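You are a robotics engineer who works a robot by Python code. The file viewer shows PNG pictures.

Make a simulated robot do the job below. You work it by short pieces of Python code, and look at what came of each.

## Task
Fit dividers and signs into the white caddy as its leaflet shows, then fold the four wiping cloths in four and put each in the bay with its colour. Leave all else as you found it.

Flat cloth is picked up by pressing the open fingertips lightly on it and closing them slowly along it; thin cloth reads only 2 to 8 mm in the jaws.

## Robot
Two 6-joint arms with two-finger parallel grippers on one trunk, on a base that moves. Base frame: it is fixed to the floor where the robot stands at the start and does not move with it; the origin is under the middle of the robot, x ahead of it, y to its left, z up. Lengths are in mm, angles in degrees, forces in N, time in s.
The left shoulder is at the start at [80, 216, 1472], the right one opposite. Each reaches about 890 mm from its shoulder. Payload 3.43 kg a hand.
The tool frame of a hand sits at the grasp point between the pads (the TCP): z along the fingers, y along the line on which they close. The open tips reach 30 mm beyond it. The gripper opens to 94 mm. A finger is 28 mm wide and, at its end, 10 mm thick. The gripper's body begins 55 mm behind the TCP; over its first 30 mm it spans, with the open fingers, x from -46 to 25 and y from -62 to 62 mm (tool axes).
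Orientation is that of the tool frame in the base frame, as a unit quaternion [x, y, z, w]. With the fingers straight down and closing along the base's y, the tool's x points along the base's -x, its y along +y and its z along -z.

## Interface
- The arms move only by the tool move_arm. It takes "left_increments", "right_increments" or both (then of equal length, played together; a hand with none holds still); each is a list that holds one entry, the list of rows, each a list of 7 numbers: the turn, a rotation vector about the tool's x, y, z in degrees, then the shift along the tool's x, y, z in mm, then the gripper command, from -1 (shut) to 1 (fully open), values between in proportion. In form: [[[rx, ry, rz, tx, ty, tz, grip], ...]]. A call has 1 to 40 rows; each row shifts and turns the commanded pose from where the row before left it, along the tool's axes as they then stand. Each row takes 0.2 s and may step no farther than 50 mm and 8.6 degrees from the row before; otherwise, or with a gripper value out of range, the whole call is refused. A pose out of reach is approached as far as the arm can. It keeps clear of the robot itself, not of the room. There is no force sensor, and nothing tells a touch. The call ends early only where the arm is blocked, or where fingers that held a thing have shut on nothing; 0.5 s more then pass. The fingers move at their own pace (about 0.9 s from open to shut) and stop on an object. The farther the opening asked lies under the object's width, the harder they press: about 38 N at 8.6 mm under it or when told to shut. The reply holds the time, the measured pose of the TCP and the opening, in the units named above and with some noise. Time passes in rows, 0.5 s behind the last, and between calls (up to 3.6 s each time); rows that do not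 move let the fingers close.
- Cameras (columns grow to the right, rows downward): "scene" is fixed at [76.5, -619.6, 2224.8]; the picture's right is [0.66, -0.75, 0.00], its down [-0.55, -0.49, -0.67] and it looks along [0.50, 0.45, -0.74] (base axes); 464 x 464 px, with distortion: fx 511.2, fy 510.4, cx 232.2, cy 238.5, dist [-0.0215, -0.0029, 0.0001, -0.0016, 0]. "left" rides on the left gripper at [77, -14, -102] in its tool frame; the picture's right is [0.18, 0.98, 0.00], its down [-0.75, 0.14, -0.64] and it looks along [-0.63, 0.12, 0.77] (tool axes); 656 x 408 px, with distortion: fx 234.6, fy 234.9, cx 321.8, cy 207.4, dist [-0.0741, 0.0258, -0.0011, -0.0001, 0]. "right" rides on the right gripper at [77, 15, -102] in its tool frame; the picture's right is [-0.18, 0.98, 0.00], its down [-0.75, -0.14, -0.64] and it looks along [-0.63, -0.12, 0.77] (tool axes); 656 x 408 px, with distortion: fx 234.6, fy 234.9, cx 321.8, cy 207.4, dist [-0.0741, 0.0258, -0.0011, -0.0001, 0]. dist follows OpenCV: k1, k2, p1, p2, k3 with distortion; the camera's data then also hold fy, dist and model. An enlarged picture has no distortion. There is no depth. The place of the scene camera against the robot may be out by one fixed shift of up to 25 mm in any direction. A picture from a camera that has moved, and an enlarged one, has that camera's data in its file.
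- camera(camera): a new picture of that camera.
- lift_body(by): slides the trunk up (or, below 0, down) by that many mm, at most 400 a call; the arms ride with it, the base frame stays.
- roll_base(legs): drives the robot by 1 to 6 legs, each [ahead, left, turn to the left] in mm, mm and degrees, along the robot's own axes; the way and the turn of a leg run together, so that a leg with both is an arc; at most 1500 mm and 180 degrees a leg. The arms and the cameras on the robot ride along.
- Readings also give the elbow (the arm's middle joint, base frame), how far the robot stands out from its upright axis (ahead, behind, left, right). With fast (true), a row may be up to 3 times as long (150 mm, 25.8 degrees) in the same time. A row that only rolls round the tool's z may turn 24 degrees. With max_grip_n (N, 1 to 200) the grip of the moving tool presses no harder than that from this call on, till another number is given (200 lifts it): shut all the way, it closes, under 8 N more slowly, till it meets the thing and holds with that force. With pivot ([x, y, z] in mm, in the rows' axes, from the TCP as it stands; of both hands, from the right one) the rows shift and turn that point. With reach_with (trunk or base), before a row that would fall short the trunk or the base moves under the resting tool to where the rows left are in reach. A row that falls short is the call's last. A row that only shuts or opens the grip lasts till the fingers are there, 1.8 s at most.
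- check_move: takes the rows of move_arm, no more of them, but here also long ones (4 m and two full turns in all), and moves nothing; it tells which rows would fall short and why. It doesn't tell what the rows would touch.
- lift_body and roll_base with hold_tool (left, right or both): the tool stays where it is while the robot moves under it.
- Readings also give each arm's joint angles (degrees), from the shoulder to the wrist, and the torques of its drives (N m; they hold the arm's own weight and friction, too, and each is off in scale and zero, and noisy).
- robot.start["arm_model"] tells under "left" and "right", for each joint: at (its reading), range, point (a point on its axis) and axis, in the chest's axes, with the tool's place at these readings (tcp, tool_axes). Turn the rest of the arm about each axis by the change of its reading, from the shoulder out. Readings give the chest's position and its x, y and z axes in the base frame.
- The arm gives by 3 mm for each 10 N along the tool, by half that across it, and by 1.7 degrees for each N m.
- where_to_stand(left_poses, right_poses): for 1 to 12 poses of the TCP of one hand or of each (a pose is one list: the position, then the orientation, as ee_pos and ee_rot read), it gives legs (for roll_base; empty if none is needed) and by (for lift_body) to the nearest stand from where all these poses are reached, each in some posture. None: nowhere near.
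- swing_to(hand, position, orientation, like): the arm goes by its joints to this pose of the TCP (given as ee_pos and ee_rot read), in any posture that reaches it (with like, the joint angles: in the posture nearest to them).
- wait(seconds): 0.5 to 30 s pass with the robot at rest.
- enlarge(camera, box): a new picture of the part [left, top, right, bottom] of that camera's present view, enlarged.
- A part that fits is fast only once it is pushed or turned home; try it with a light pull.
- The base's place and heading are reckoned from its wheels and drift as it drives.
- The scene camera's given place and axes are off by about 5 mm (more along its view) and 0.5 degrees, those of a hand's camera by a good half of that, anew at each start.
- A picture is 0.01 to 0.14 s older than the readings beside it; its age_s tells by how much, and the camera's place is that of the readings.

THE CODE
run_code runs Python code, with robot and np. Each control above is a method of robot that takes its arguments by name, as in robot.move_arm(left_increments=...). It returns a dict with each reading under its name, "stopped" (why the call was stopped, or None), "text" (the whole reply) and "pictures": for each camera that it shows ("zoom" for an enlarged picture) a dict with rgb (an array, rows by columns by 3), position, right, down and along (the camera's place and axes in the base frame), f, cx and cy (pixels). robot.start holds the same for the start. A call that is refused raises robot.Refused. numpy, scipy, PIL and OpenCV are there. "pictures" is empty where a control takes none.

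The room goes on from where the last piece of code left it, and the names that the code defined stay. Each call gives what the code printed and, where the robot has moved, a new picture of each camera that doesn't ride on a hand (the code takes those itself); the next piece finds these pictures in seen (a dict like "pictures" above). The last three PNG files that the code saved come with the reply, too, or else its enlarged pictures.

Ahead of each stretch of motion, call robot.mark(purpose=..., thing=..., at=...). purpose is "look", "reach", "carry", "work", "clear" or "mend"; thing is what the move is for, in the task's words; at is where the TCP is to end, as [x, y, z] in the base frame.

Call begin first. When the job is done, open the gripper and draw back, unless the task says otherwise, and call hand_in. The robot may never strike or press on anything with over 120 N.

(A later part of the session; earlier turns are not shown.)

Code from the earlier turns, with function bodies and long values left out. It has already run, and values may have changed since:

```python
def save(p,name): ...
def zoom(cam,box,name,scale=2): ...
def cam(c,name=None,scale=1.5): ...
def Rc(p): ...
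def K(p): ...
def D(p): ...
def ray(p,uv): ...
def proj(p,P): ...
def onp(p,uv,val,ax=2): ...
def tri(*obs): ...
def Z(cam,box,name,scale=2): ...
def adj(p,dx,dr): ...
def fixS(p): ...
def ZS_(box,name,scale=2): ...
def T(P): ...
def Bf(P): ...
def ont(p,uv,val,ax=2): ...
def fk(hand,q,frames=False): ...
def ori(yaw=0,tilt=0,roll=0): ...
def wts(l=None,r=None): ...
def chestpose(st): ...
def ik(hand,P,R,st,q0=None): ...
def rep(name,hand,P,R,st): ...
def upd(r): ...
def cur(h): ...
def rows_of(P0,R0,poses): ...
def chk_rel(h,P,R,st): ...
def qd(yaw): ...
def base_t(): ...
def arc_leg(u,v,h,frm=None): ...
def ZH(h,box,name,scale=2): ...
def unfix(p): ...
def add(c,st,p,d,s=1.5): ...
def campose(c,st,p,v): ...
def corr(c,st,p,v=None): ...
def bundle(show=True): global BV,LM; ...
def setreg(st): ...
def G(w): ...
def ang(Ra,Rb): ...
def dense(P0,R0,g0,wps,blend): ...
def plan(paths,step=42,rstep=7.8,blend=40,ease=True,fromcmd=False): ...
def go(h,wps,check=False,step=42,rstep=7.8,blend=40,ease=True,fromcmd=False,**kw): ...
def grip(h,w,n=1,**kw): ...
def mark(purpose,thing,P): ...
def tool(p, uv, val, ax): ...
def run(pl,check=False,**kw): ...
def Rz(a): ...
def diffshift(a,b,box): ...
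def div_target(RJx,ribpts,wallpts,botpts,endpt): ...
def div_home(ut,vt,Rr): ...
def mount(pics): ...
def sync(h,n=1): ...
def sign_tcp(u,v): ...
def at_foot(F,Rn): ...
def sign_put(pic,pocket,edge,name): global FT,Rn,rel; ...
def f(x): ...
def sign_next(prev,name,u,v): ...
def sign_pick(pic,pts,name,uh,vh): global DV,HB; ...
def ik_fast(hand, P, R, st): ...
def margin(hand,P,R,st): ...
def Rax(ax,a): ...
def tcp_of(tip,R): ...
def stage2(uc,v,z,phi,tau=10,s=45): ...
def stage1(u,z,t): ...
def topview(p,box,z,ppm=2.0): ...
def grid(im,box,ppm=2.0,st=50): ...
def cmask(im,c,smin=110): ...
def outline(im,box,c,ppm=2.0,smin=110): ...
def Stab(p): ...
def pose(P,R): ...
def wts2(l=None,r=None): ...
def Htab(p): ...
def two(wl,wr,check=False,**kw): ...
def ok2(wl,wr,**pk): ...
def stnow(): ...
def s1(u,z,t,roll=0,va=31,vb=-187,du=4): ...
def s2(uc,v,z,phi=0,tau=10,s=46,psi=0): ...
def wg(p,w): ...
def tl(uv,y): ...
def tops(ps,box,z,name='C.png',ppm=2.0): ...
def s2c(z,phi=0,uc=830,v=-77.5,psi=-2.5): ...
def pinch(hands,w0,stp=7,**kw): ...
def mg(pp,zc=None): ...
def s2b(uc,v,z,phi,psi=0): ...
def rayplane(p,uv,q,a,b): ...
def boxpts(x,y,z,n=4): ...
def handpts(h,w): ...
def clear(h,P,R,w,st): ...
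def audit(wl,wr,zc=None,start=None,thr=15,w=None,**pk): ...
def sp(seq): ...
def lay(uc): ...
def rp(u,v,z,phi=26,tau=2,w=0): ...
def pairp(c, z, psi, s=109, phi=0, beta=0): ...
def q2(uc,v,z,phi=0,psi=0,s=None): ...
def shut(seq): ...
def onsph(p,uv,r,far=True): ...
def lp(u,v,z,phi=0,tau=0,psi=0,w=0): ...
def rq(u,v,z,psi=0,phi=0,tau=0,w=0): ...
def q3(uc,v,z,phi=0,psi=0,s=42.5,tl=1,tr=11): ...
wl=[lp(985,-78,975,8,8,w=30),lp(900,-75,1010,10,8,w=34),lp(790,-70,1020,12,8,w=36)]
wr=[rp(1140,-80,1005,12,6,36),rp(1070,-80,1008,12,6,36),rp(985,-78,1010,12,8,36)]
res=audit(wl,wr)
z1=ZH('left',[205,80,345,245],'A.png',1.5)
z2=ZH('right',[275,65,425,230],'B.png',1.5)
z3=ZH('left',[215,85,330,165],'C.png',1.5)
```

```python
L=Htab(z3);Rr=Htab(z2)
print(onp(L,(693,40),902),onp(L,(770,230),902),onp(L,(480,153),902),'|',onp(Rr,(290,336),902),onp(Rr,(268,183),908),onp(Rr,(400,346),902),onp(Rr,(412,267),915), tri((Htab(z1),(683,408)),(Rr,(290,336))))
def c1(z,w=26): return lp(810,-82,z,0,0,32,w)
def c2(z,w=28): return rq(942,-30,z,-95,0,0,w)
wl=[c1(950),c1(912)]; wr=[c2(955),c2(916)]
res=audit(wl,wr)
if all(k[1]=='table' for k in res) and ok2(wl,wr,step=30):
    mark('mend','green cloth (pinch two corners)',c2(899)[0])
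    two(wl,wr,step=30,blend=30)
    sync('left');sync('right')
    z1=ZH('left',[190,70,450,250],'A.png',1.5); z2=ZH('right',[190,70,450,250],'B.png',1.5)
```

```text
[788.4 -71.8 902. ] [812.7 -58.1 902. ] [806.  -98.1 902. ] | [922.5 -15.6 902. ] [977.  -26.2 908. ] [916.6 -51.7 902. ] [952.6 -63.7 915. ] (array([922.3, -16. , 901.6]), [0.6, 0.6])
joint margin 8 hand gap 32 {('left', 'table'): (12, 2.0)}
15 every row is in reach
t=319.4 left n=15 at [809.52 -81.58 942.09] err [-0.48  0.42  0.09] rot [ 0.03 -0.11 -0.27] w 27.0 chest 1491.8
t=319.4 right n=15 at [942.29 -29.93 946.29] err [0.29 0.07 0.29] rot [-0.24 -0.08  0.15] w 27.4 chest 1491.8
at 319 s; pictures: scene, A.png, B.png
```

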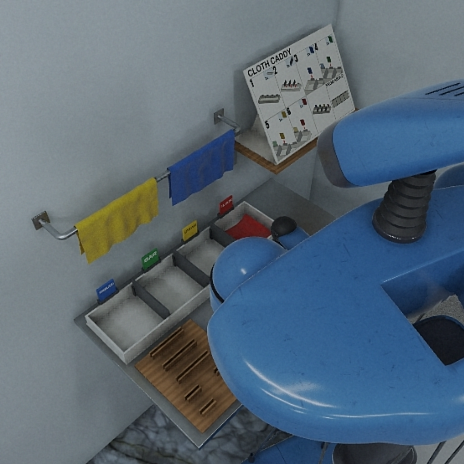

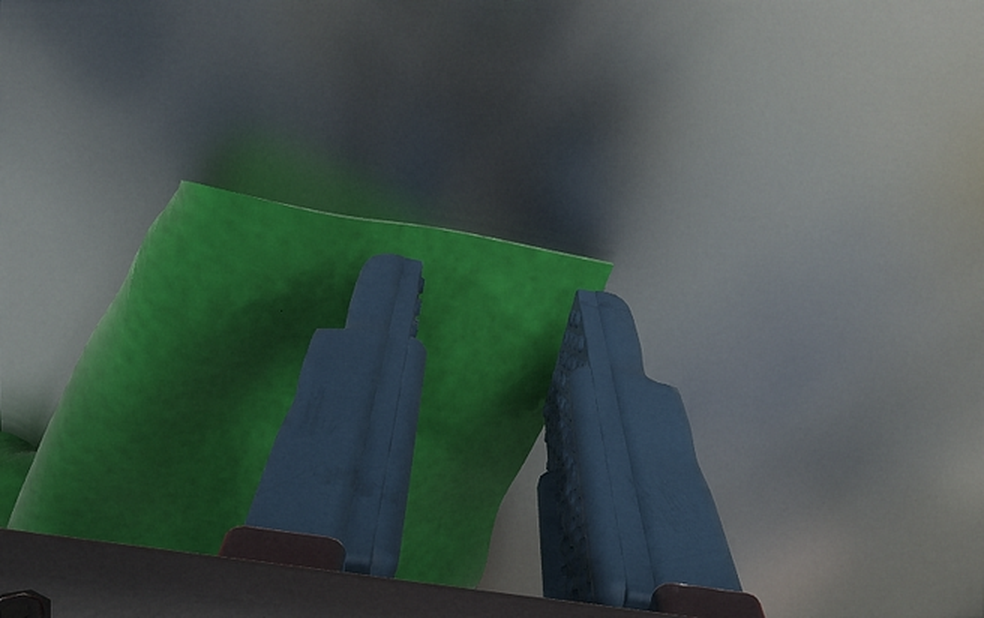

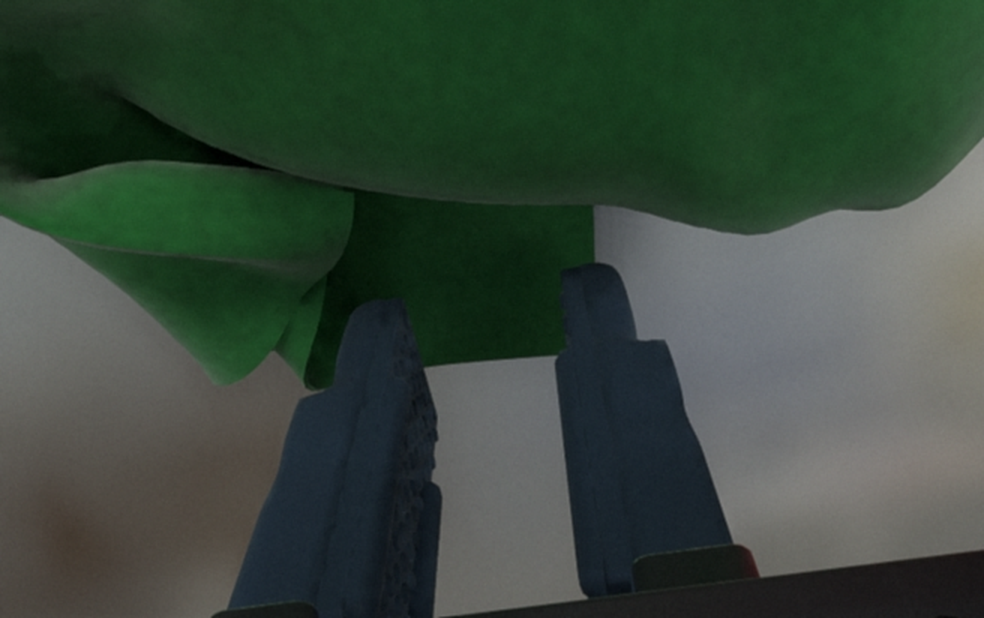

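```python
two([lp(810.5,-83,899,0,0,32,27)],[rq(943,-31,899,-95,0,0,27)],step=6,fromcmd=True)
pinch(['left','right'],27,stp=6.5,max_grip_n=25)
z1=ZH('left',[190,70,450,250],'A.png',1.5); z2=ZH('right',[190,70,450,250],'B.png',1.5)
```

```text
t=320.5 left n=4 at [810.21 -83.24 932.49] err [-0.29 -0.24  3.49] rot [ 0.25 -0.4  -0.39] w 27.0 chest 1492.1
t=320.5 right n=4 at [942.66 -31.31 932.49] err [-0.34 -0.31  3.49] rot [-0.   -0.16  0.15] w 27.4 chest 1492.1
t=322.6 left w 7.8 [811.2 -82.2 933.3] stopped in row 3 (left hand): the held thing left the tool; the commanded pose is now the measured one
t=322.6 right w 6.7 [943.8 -30.3 933.1] stopped in row 3 (left hand): the held thing left the tool; the commanded pose is now the measured one
at 323 s; pictures: scene, A.png, B.png
```

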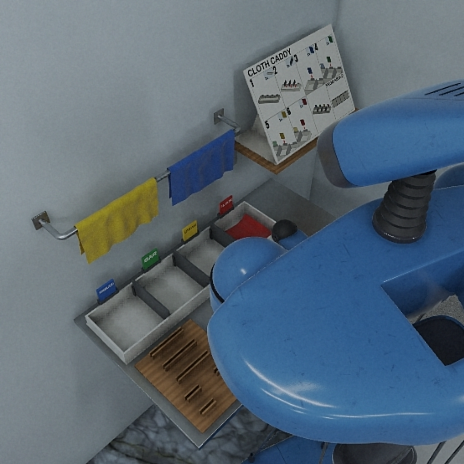

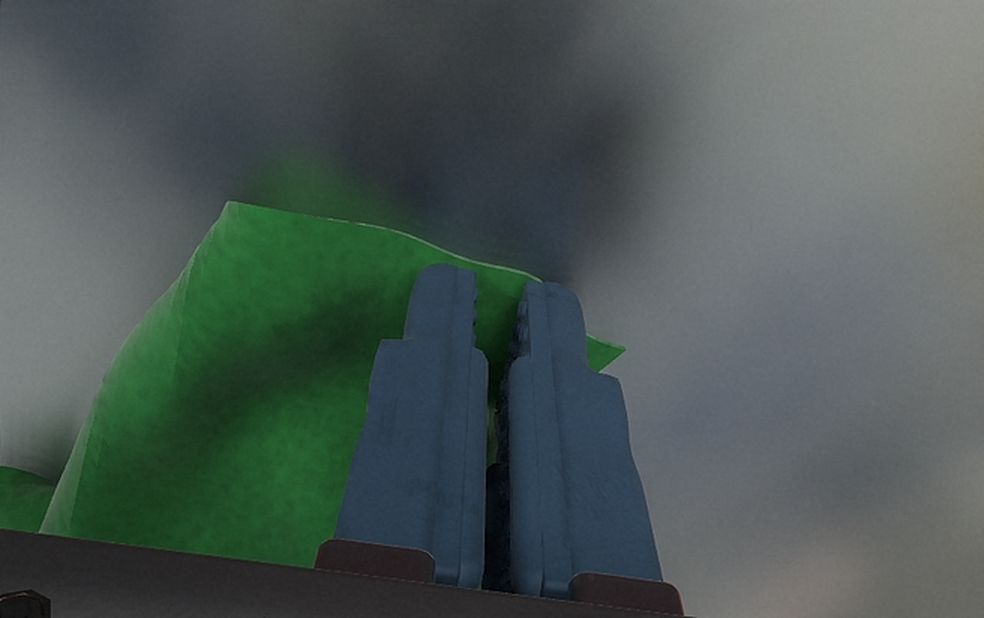

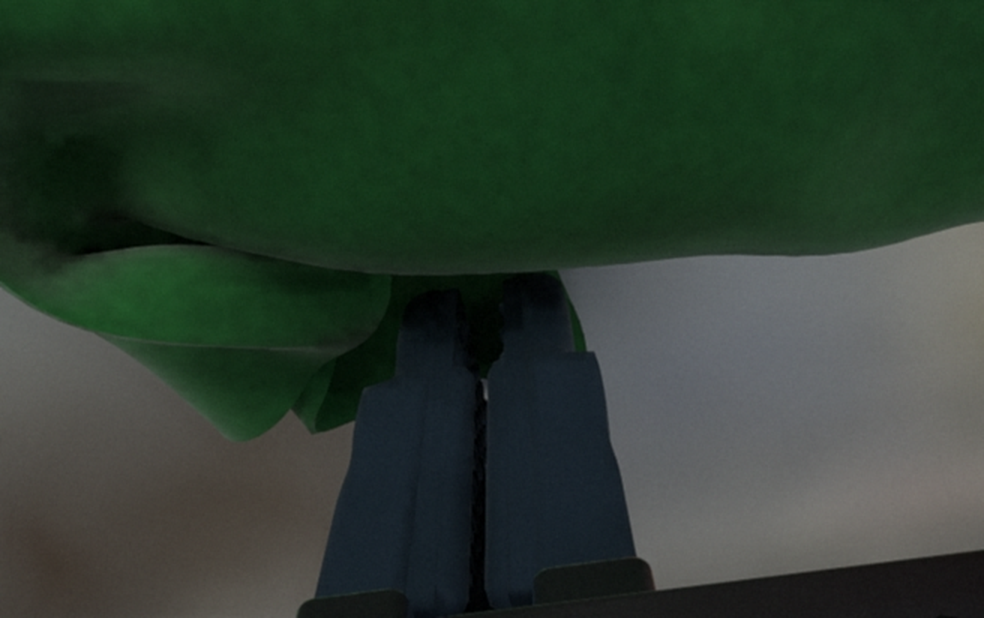

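```python
sync('left');sync('right')
wl=[lp(810,-82,918,0,0,28,14),lp(806,-74,935,0,0,-10,32)]; wr=[rq(944,-30,925,-95,0,0,14),rq(950,-25,965,-80,4,0,34)]
res=audit(wl,wr)
mark('mend','green cloth (pinch a corner again)',wl[-1][0])
two(wl,wr,step=25,blend=15)
sync('left');sync('right')
z1=ZH('left',[170,50,470,250],'A.png',1.5); z2=ZH('right',[170,30,470,250],'B.png',1.5)
tops([z1,z2],(760,-160,1020,20),902,'C.png',2.3)
```

```text
joint margin 11 hand gap 33 {('left', 'table'): (3, 0.0), ('right', 'table'): (3, 0.0)}
t=324.8 left n=7 at [806.11 -73.85 964.19] err [ 0.11  0.15 -0.81] rot [-0.11  0.12 -0.08] w 32.6 chest 1491.8
t=324.8 right n=7 at [947.97 -25.52 994.29] err [ 0.03 -0.16 -0.63] rot [ 0.26 -0.03 -0.24] w 34.8 chest 1491.8
at 325 s; pictures: scene, A.png, B.png, C.png
```

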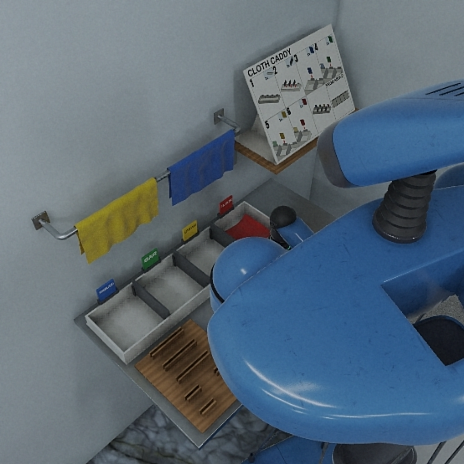

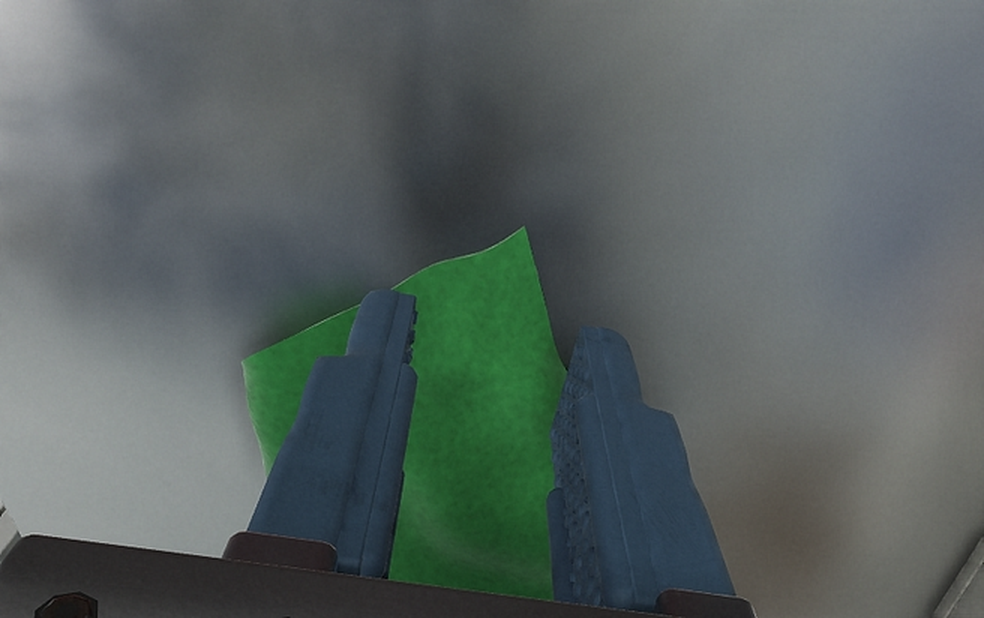

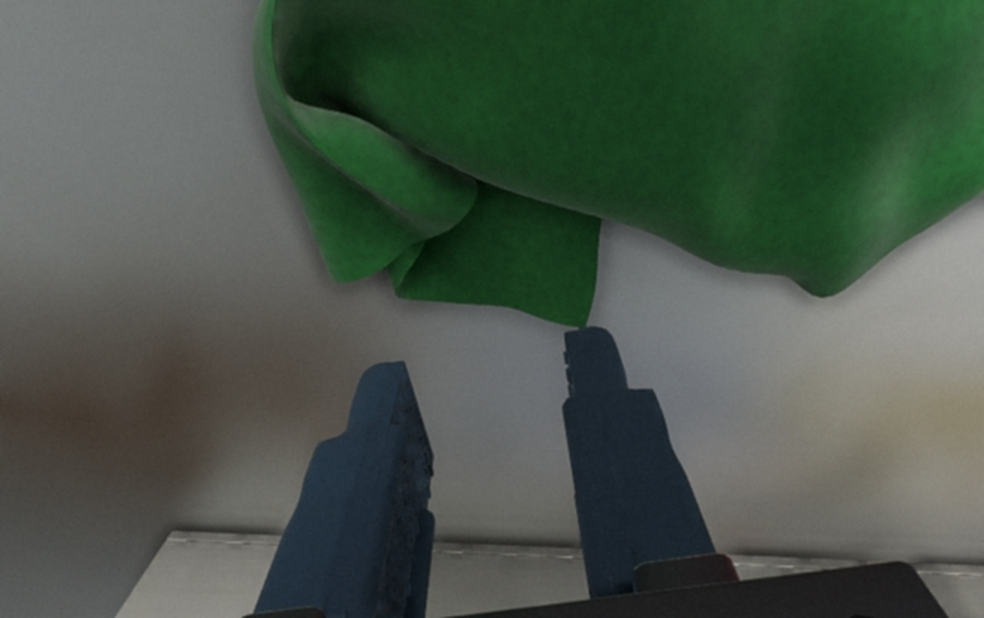

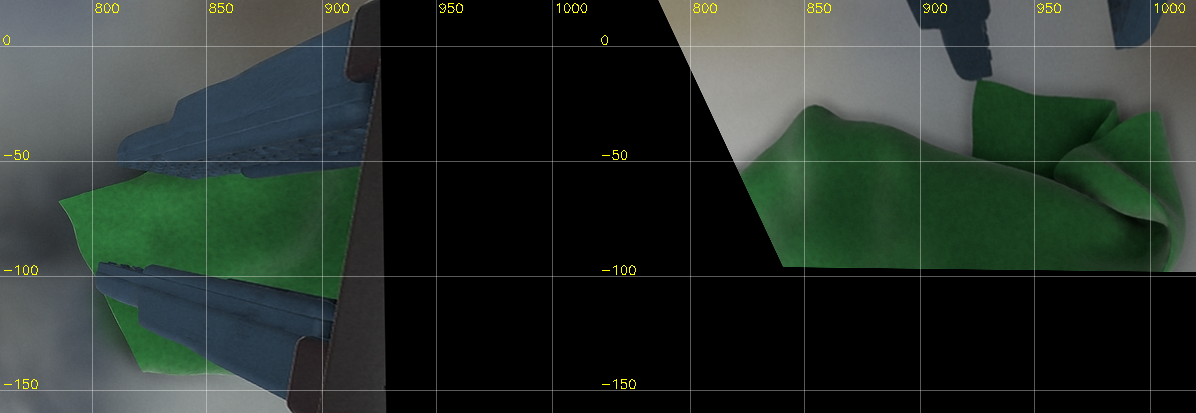

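```python
go('left',[lp(806,-76.6,910,0,0,-22,31)],step=20)
go('left',[lp(806,-76.6,899,0,0,-22,31)],step=6,fromcmd=True)
sync('left'); print(cur('left')[0])
if cur('left')[0][2]<932.2:
    pinch(['left'],31,stp=6,max_grip_n=25)
z1=ZH('left',[190,70,450,250],'A.png',1.5)
```

```text
t=325.9 left n=3 at [805.67 -76.77 940.29] err [-0.33 -0.17  0.29] rot [-0.08  0.25  0.06] w 32.6 chest 1491.8
t=327.1 left n=3 at [806.51 -75.73 931.99] err [0.51 0.87 2.99] rot [ 0.21 -0.15  0.19] w 30.7 chest 1491.9
[807.2 -75.7 931.8]
t=329.4 left w 2.2 [806.9 -75.9 931.9] None
at 329 s; pictures: scene, A.png
```

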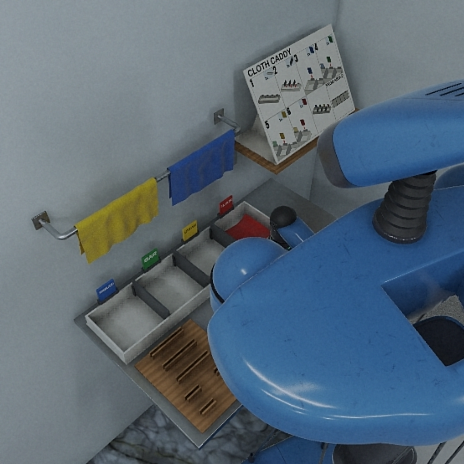

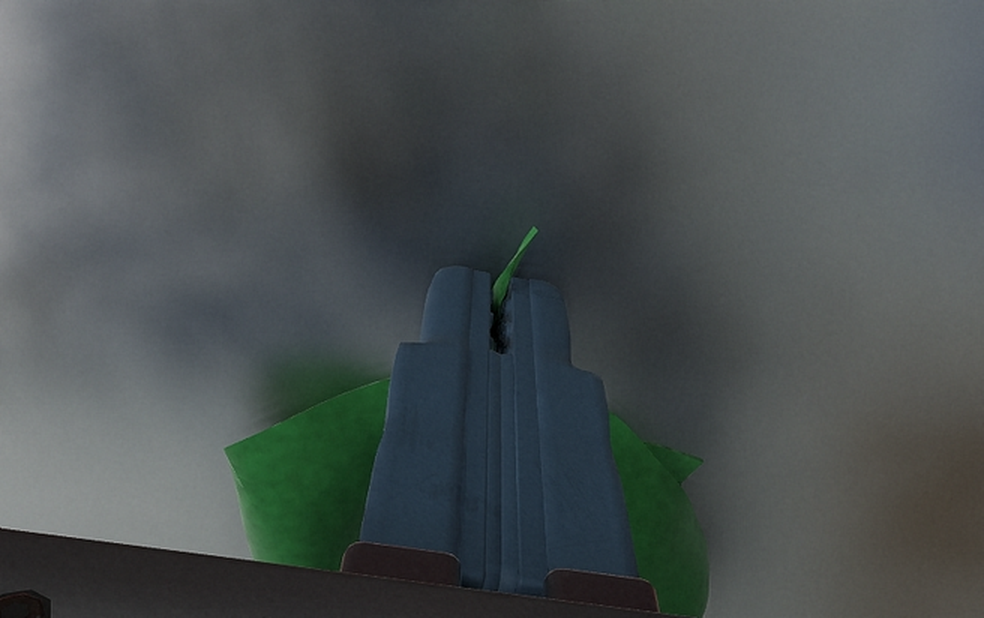

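```python
wl=[lp(800,-82,945,4,0,-15),lp(772,-105,1002,16,4,5)]
Rc_=cur('right'); wr=[(Rc_[0],Rc_[1],G(33))]*2
print(audit(wl,wr))
mark('mend','green cloth (lift a corner)',wl[-1][0])
go('left',wl,step=22)
z1=ZH('left',[150,50,450,255],'A.png',1.5); z2=ZH('right',[170,10,520,250],'B.png',1.5)
tops([z1,z2],(760,-160,1020,20),902,'C.png',2.3)
```

```text
joint margin 10 hand gap 36 {('left', 'table'): (2, 0.0)}
{('left', 'table'): (2, 0.0)}
t=331.3 left n=7 at [ 769.75 -113.61 1028.29] err [-0.88 -0.21 -2.47] rot [-0.32  0.08  0.2 ] w 2.2 chest 1491.8
at 332 s; pictures: scene, A.png, B.png, C.png
```

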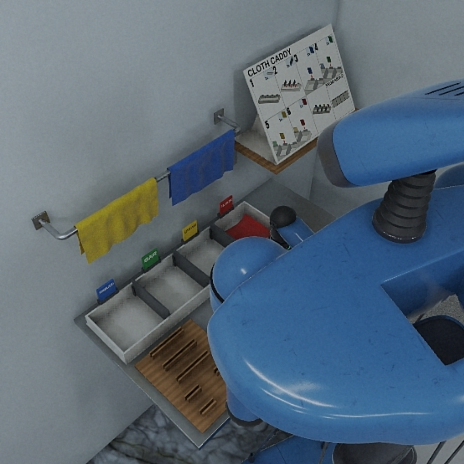

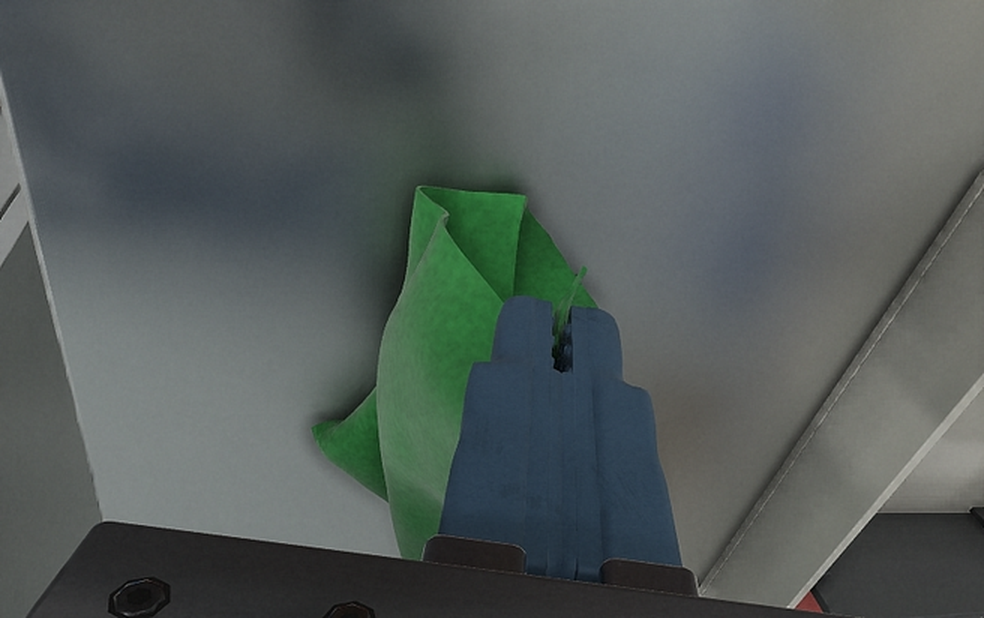

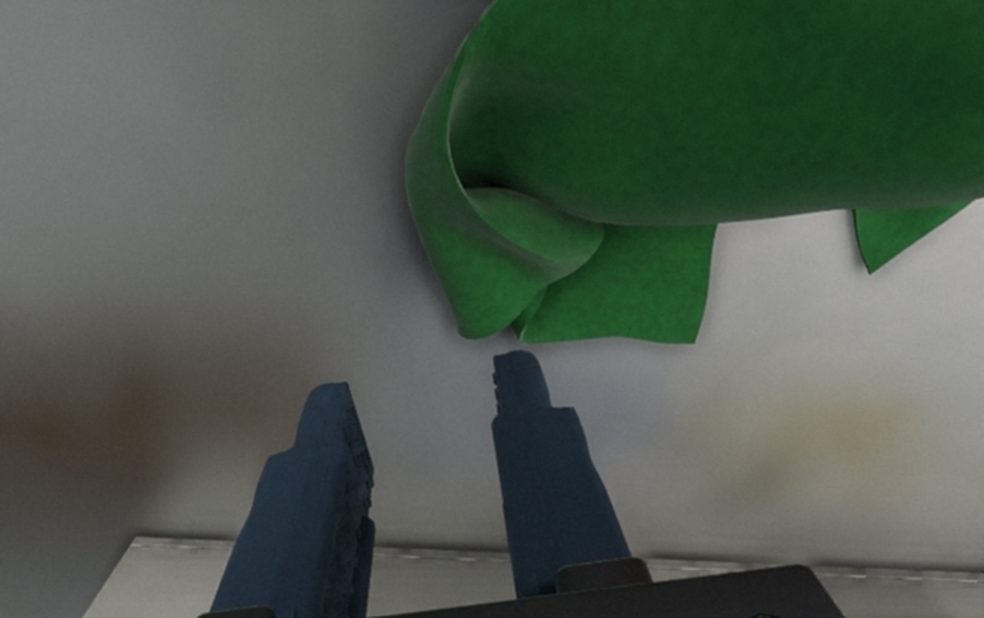

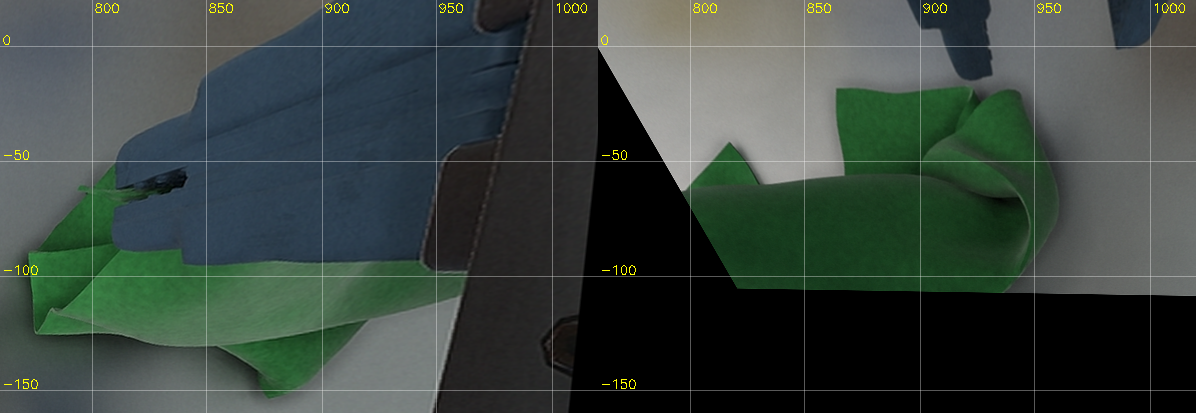

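```python
wl=[lp(790,-90,1080,28,4,3),lp(860,-55,1165,44,4,0),lp(930,-30,1215,54,4,0)]
wr=[rp(1010,-50,985,8,4,40),rp(1075,-70,1010,16,14,50),rp(1110,-80,1030,24,26,60)]
res=audit(wl,wr)
if not res and ok2(wl,wr,step=28):
    mark('mend','green cloth (hang it from a corner)',wl[-1][0])
    two(wl,wr,step=28)
    sync('left');sync('right')
    gl=ZH('left',[0,0,656,408],'A.png',1.5); gr=ZH('right',[0,0,656,408],'B.png',1.5); zs=ZS_([235,175,325,265],'C.png',2)
```

```text
joint margin 4 hand gap 67 {}
19 every row is in reach
t=335.9 left n=19 at [ 928.3   -55.1  1232.19] err [ 0.39 -0.89 -0.4 ] rot [ 0.17  0.04 -0.33] w 2.2 chest 1491.8
t=335.9 right n=19 at [1123.23  -90.5  1054.79] err [0.07 0.47 0.16] rot [ 0.05 -0.04  0.38] w 58.8 chest 1491.8
at 337 s; pictures: scene, A.png, B.png, C.png
```

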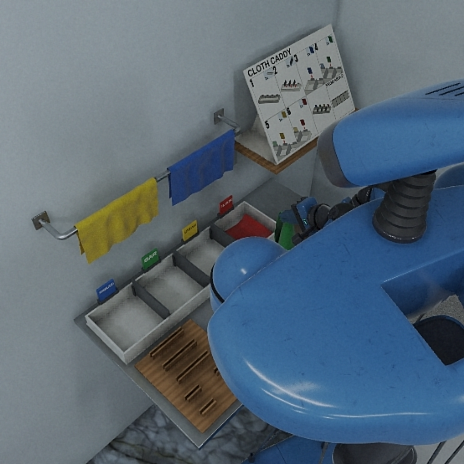

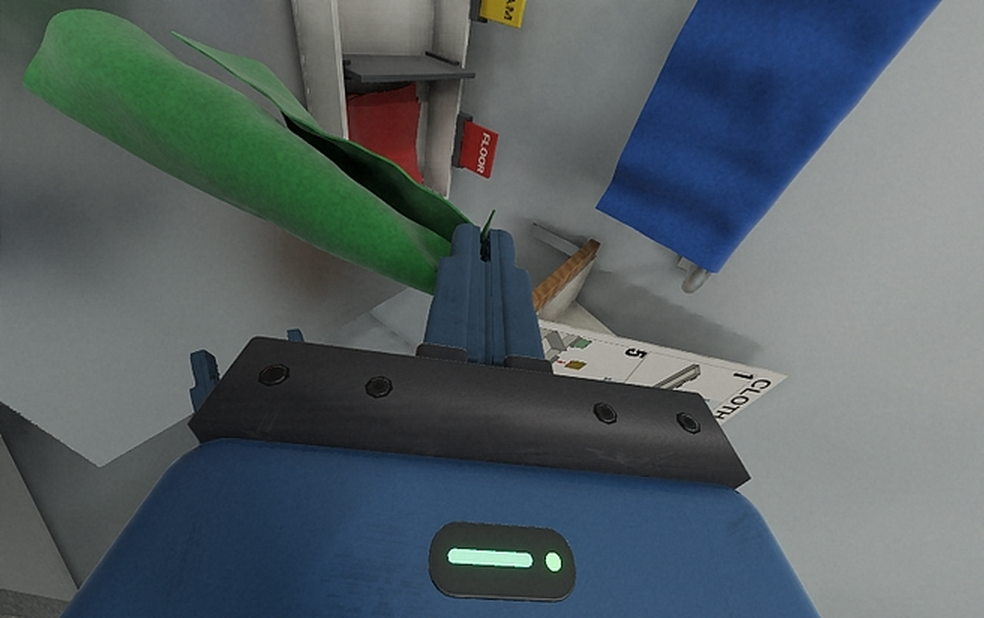

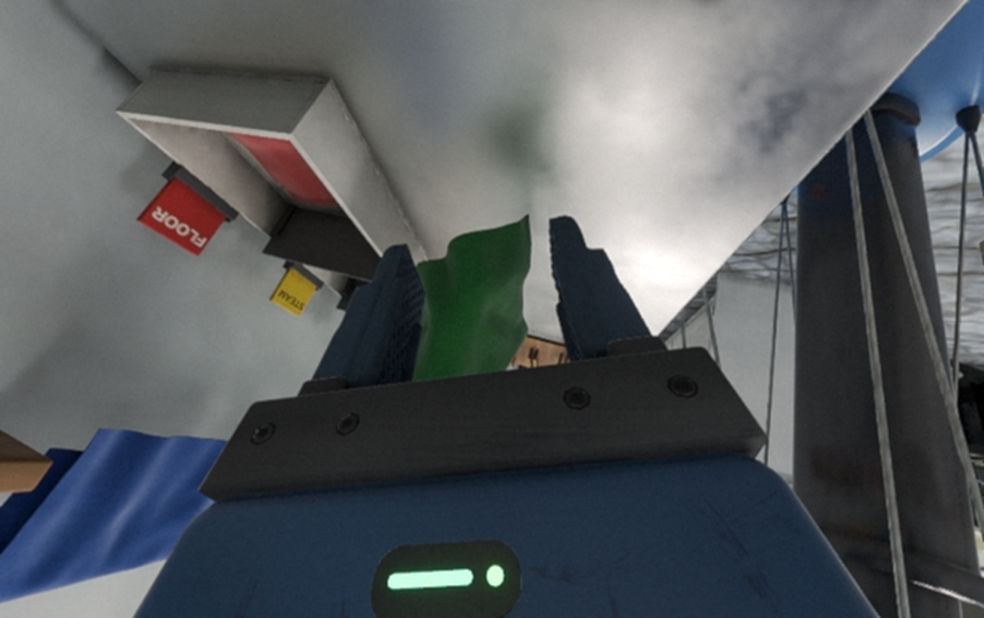

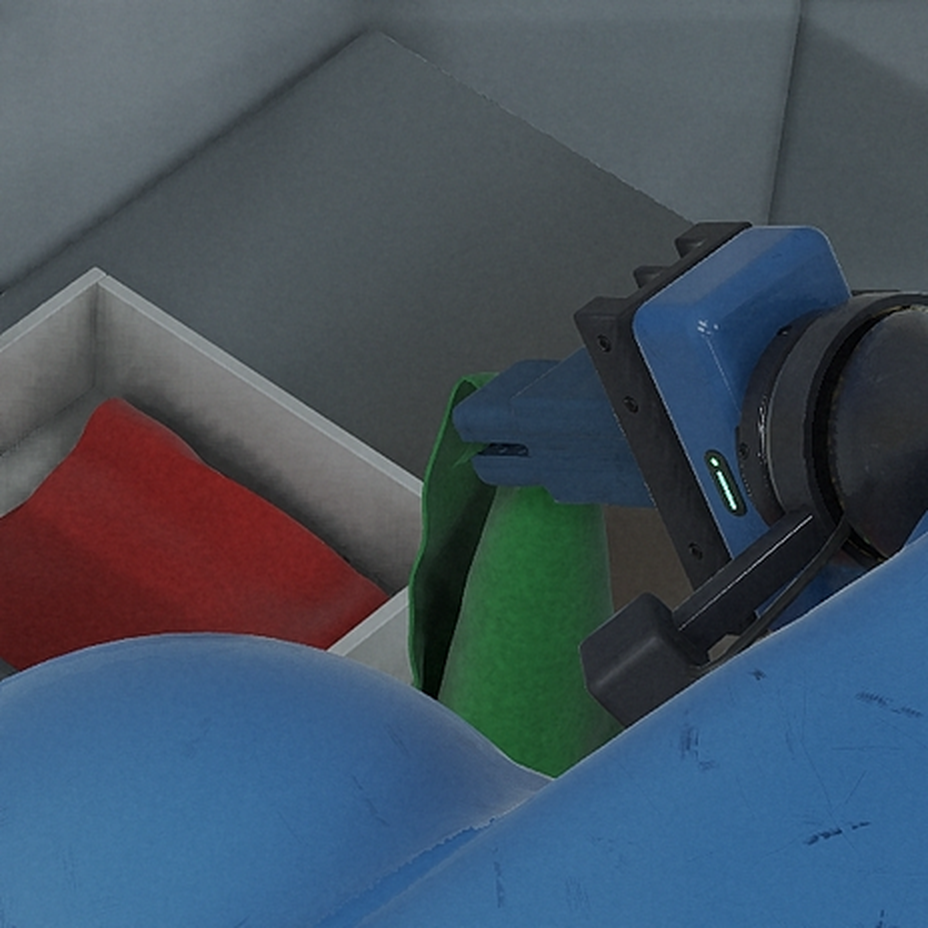

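```python
z1=ZH('left',[5,0,245,160],'A.png',1.5); z2=ZH('right',[255,130,400,260],'B.png',1.5)
L=Htab(gl);Rr=Htab(gr); Lc=cur('left'); A=Lc[0]+Lc[1]@[-5,0,22]; print(A,L['position'],Rr['position'])
for uv in [(172,32),(262,64),(325,132),(25,82),(70,10),(125,15)]:
    print('L',uv,[onsph(L,uv,r) for r in (120,180,232,260,300)])
for uv in [(528,214),(452,238),(420,263),(527,330)]:
    print('R',uv,[onsph(Rr,uv,r) for r in (260,290,320)])
```

```text
[ 935.1  -37.9 1220.6] [ 844.3 -140.5 1278.1] [1235.6 -126.5 1100.1]
L (172, 32) [array([ 870.2,  -91.9, 1135.3]), array([ 885.9,  -62.6, 1049.2]), array([896.3, -43.1, 991.9]), array([901.6, -33.2, 962.8]), array([909. , -19.4, 922.3])]
L (262, 64) [array([ 882.7,  -58.3, 1114.6]), array([ 899.1,  -23.2, 1044.8]), array([911.2,   2.6, 993.4]), array([917.4,  16. , 966.8]), array([926.1,  34.7, 929.6])]
L (325, 132) [array([ 915.4,  -27.3, 1102.7]), array([ 938.1,    8.8, 1046.8]), array([ 956.2,   37.6, 1002.2]), array([965.7,  52.7, 978.8]), array([979.1,  74.1, 945.7])]
L (25, 82) [array([ 868.5, -130.9, 1184.5]), array([ 899.8, -118.6, 1063.6]), array([ 915.8, -112.3, 1001.7]), array([ 923.8, -109.1,  970.8]), array([ 934.9, -104.8,  928.1])]
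L (70, 10) [array([ 861.2, -118.7, 1171.4]), array([ 879. ,  -95.8, 1059.7]), array([888.9, -83.1, 997.8]), array([893.8, -76.8, 966.9]), array([900.6, -68. , 924.1])]
L (125, 15) [array([ 864.8, -105.2, 1150.5]), array([ 880.2,  -78.6, 1054.1]), array([889.8, -62.1, 994.3]), array([894.6, -53.7, 964.2]), array([901.3, -42.2, 922.5])]
R (528, 214) [array([nan, nan, nan]), array([1059.3,  -78.9,  961.7]), array([987.9, -59.6, 905.7])]
R (452, 238) [array([nan, nan, nan]), array([973.2,   8.2, 936.8]), array([927.5,  31.7, 908.3])]
R (420, 263) [array([976.1,  26.9, 972.1]), array([924.8,  57.2, 946.8]), array([885.5,  80.5, 927.4])]
R (527, 330) [array([867.7, -72.5, 971.9]), array([820.8, -65.6, 955.5]), array([780.2, -59.7, 941.4])]
at 341 s; pictures: A.png, B.png
```

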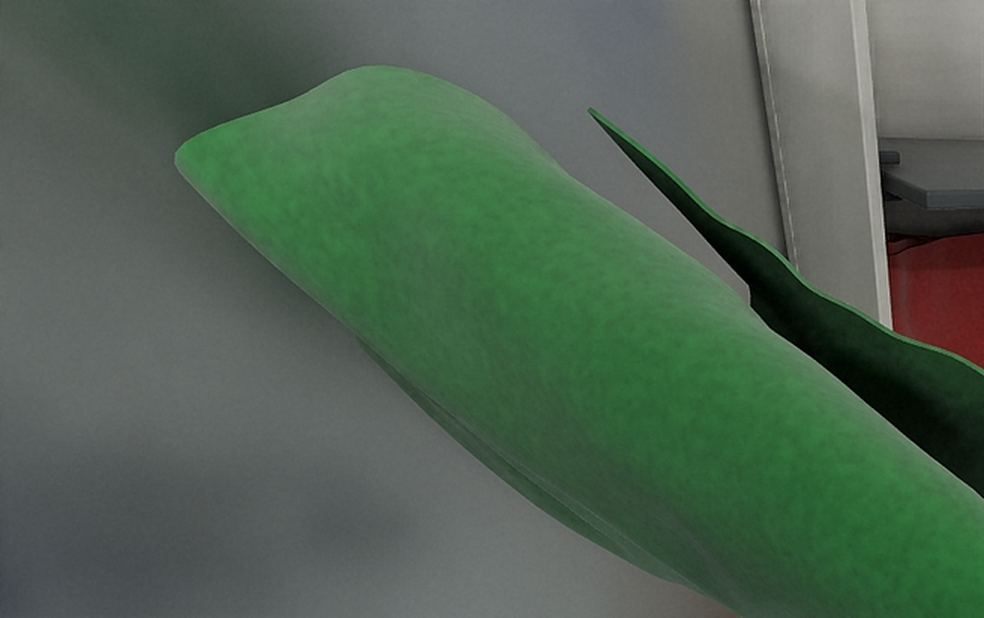

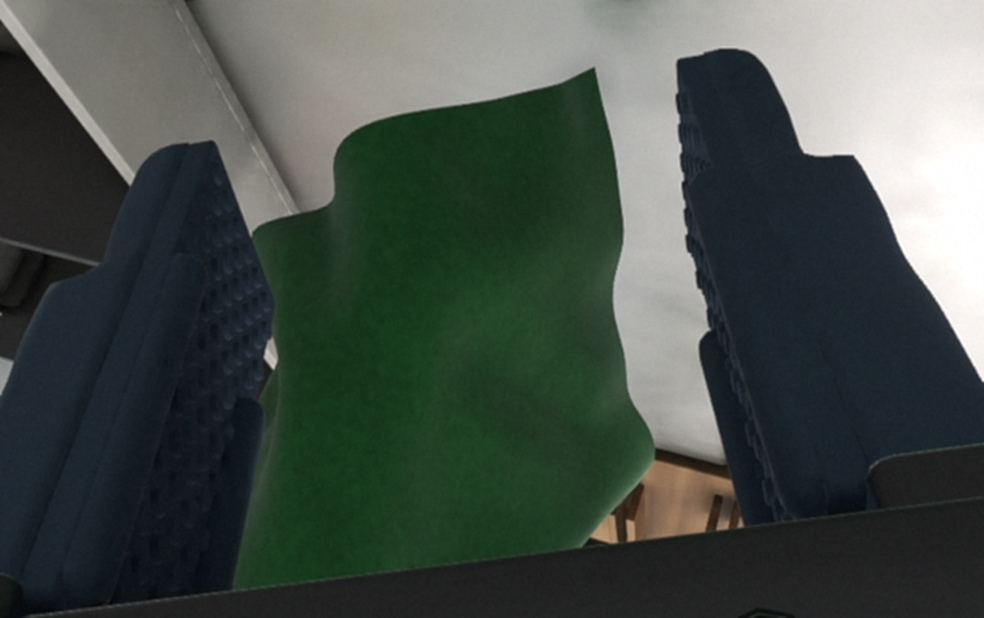

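```python
wl=[lp(895,-42,1170,47,4),lp(830,-58,1100,35,4),lp(755,-72,1025,22,4)]
wr=[rp(1100,-76,1028,22,22,55),rp(1060,-70,1015,15,14,48),rp(1000,-62,995,8,6,42)]
res=audit(wl,wr)
if not res and ok2(wl,wr,step=22):
    mark('mend','green cloth (trail it onto the table)',wl[-1][0])
    two(wl,wr,step=22)
    sync('left');sync('right')
    gl=ZH('left',[0,0,656,408],'A.png',1.5); gr=ZH('right',[0,0,656,408],'B.png',1.5)
    tops([gl,gr],(720,-240,1060,100),902,'C.png',1.8)
```

```text
joint margin 5 hand gap 137 {}
13 every row is in reach
t=346.2 left n=13 at [ 752.9   -84.56 1052.39] err [-0.01 -1.35 -0.35] rot [-0.    0.41  0.48] w 2.2 chest 1491.8
t=346.2 right n=13 at [1004.11  -66.73 1024.19] err [ 0.98 -0.58 -0.35] rot [-0.13 -0.14 -0.29] w 43.7 chest 1491.8
at 346 s; pictures: scene, A.png, B.png, C.png
```

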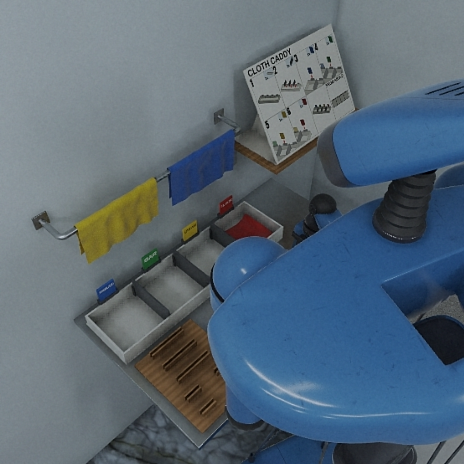

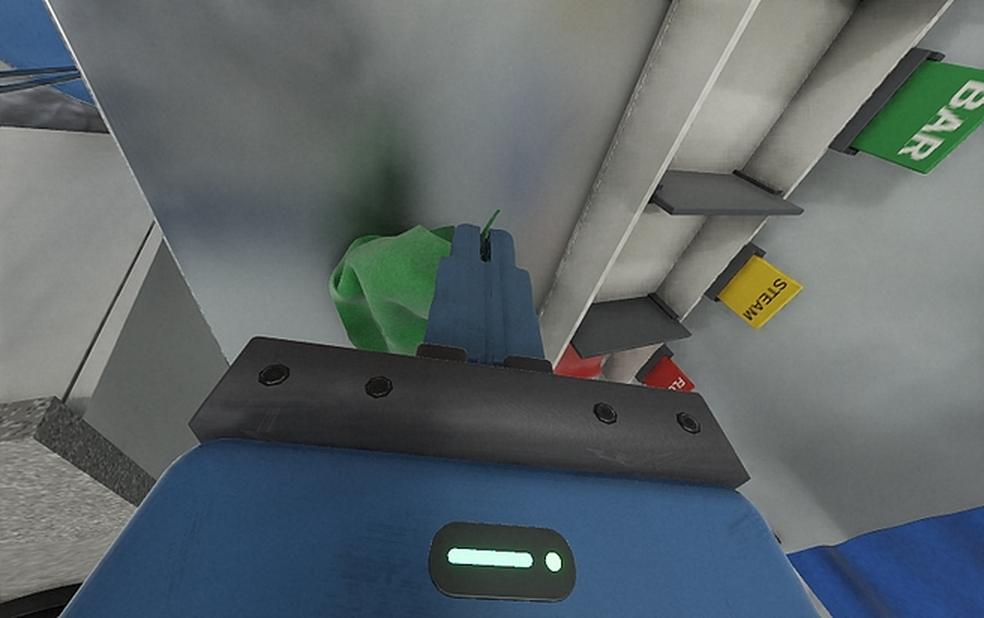

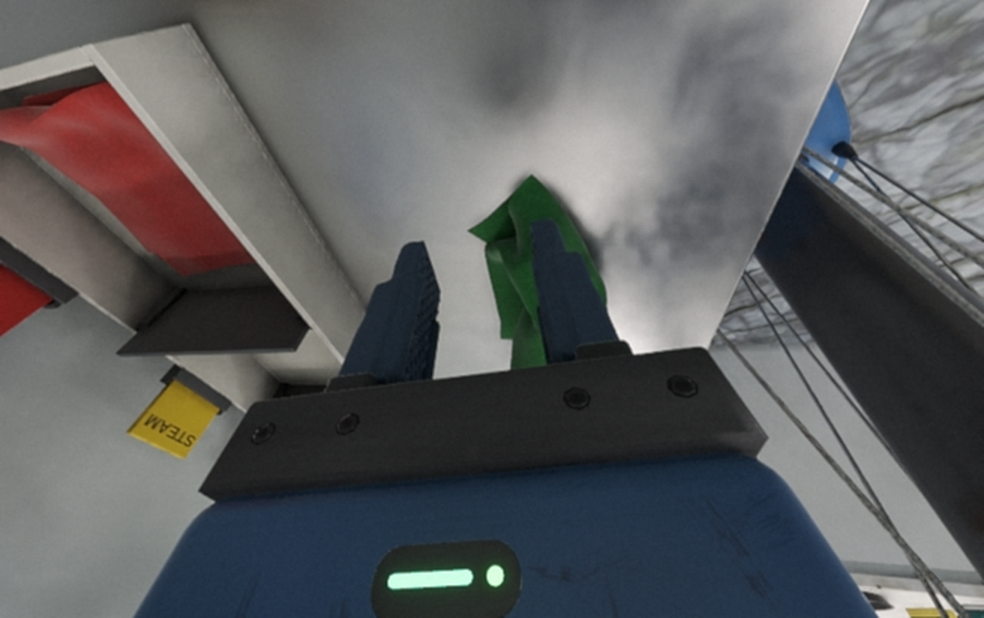

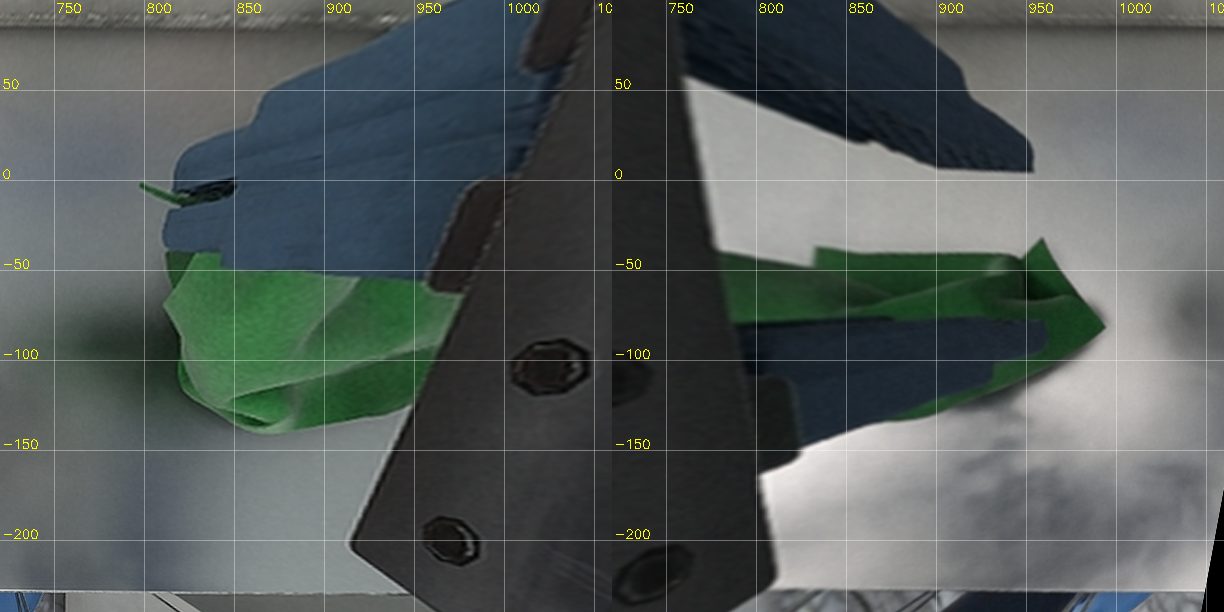

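```python
z2=ZH('right',[300,105,420,250],'B.png',1.5); z3=ZH('right',[305,110,400,185],'A.png',1.5)
tops([z2],(800,-160,1020,0),902,'C.png',4)
```

```text
at 346 s; pictures: B.png, A.png, C.png
```

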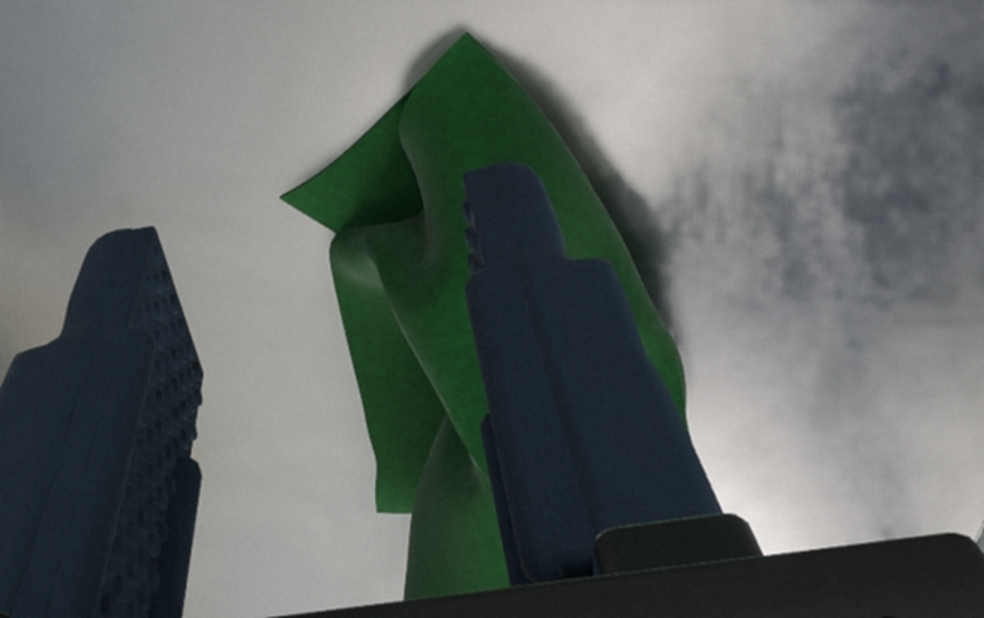

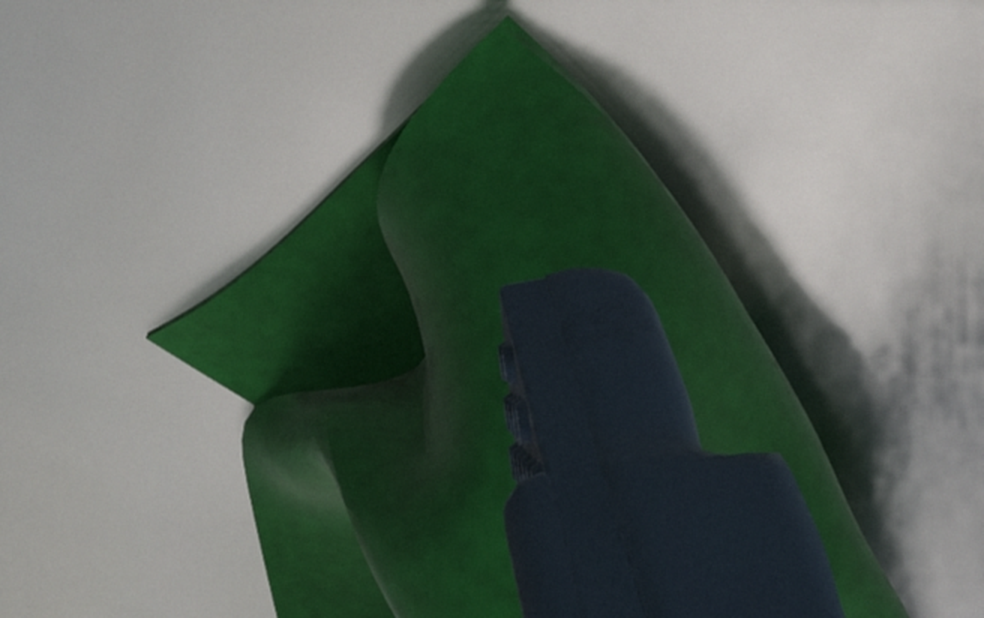

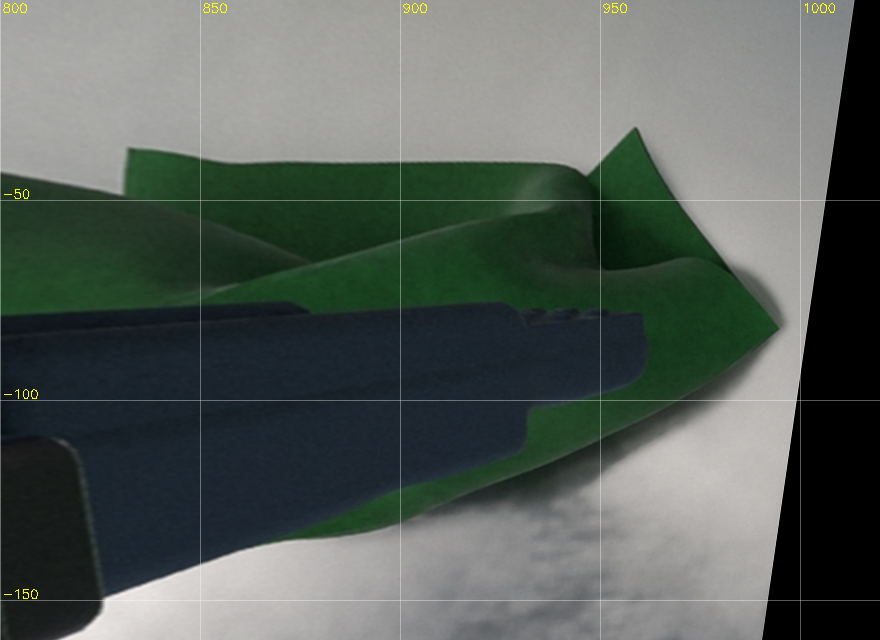

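```python
wr=[rq(930,-45,975,-45,4,2,36),rq(862,-40,945,-90,0,0,34)]
wl=[lp(755,-73,1025,22,12),lp(755,-74,1025,22,20)]
res=audit(wl,wr)
if not res and ok2(wl,wr,step=30):
    mark('mend','green cloth (pinch the neighbour corner)',wr[-1][0])
    two(wl,wr,step=30)
    sync('left');sync('right')
    gl=ZH('left',[150,80,450,255],'A.png',1.5); gr=ZH('right',[170,30,500,250],'B.png',1.5)
    tops([gr],(780,-130,980,10),902,'C.png',4)
```

```text
joint margin 8 hand gap 42 {}
13 every row is in reach
t=349.3 left n=13 at [ 744.06  -83.92 1051.09] err [-0.68  0.64 -0.05] rot [ 0.07  0.06 -0.03] w 2.2 chest 1491.8
t=349.3 right n=13 at [861.5  -39.89 975.09] err [-0.5   0.11  0.09] rot [-0.16 -0.   -0.07] w 34.8 chest 1491.8
at 350 s; pictures: scene, A.png, B.png, C.png
```

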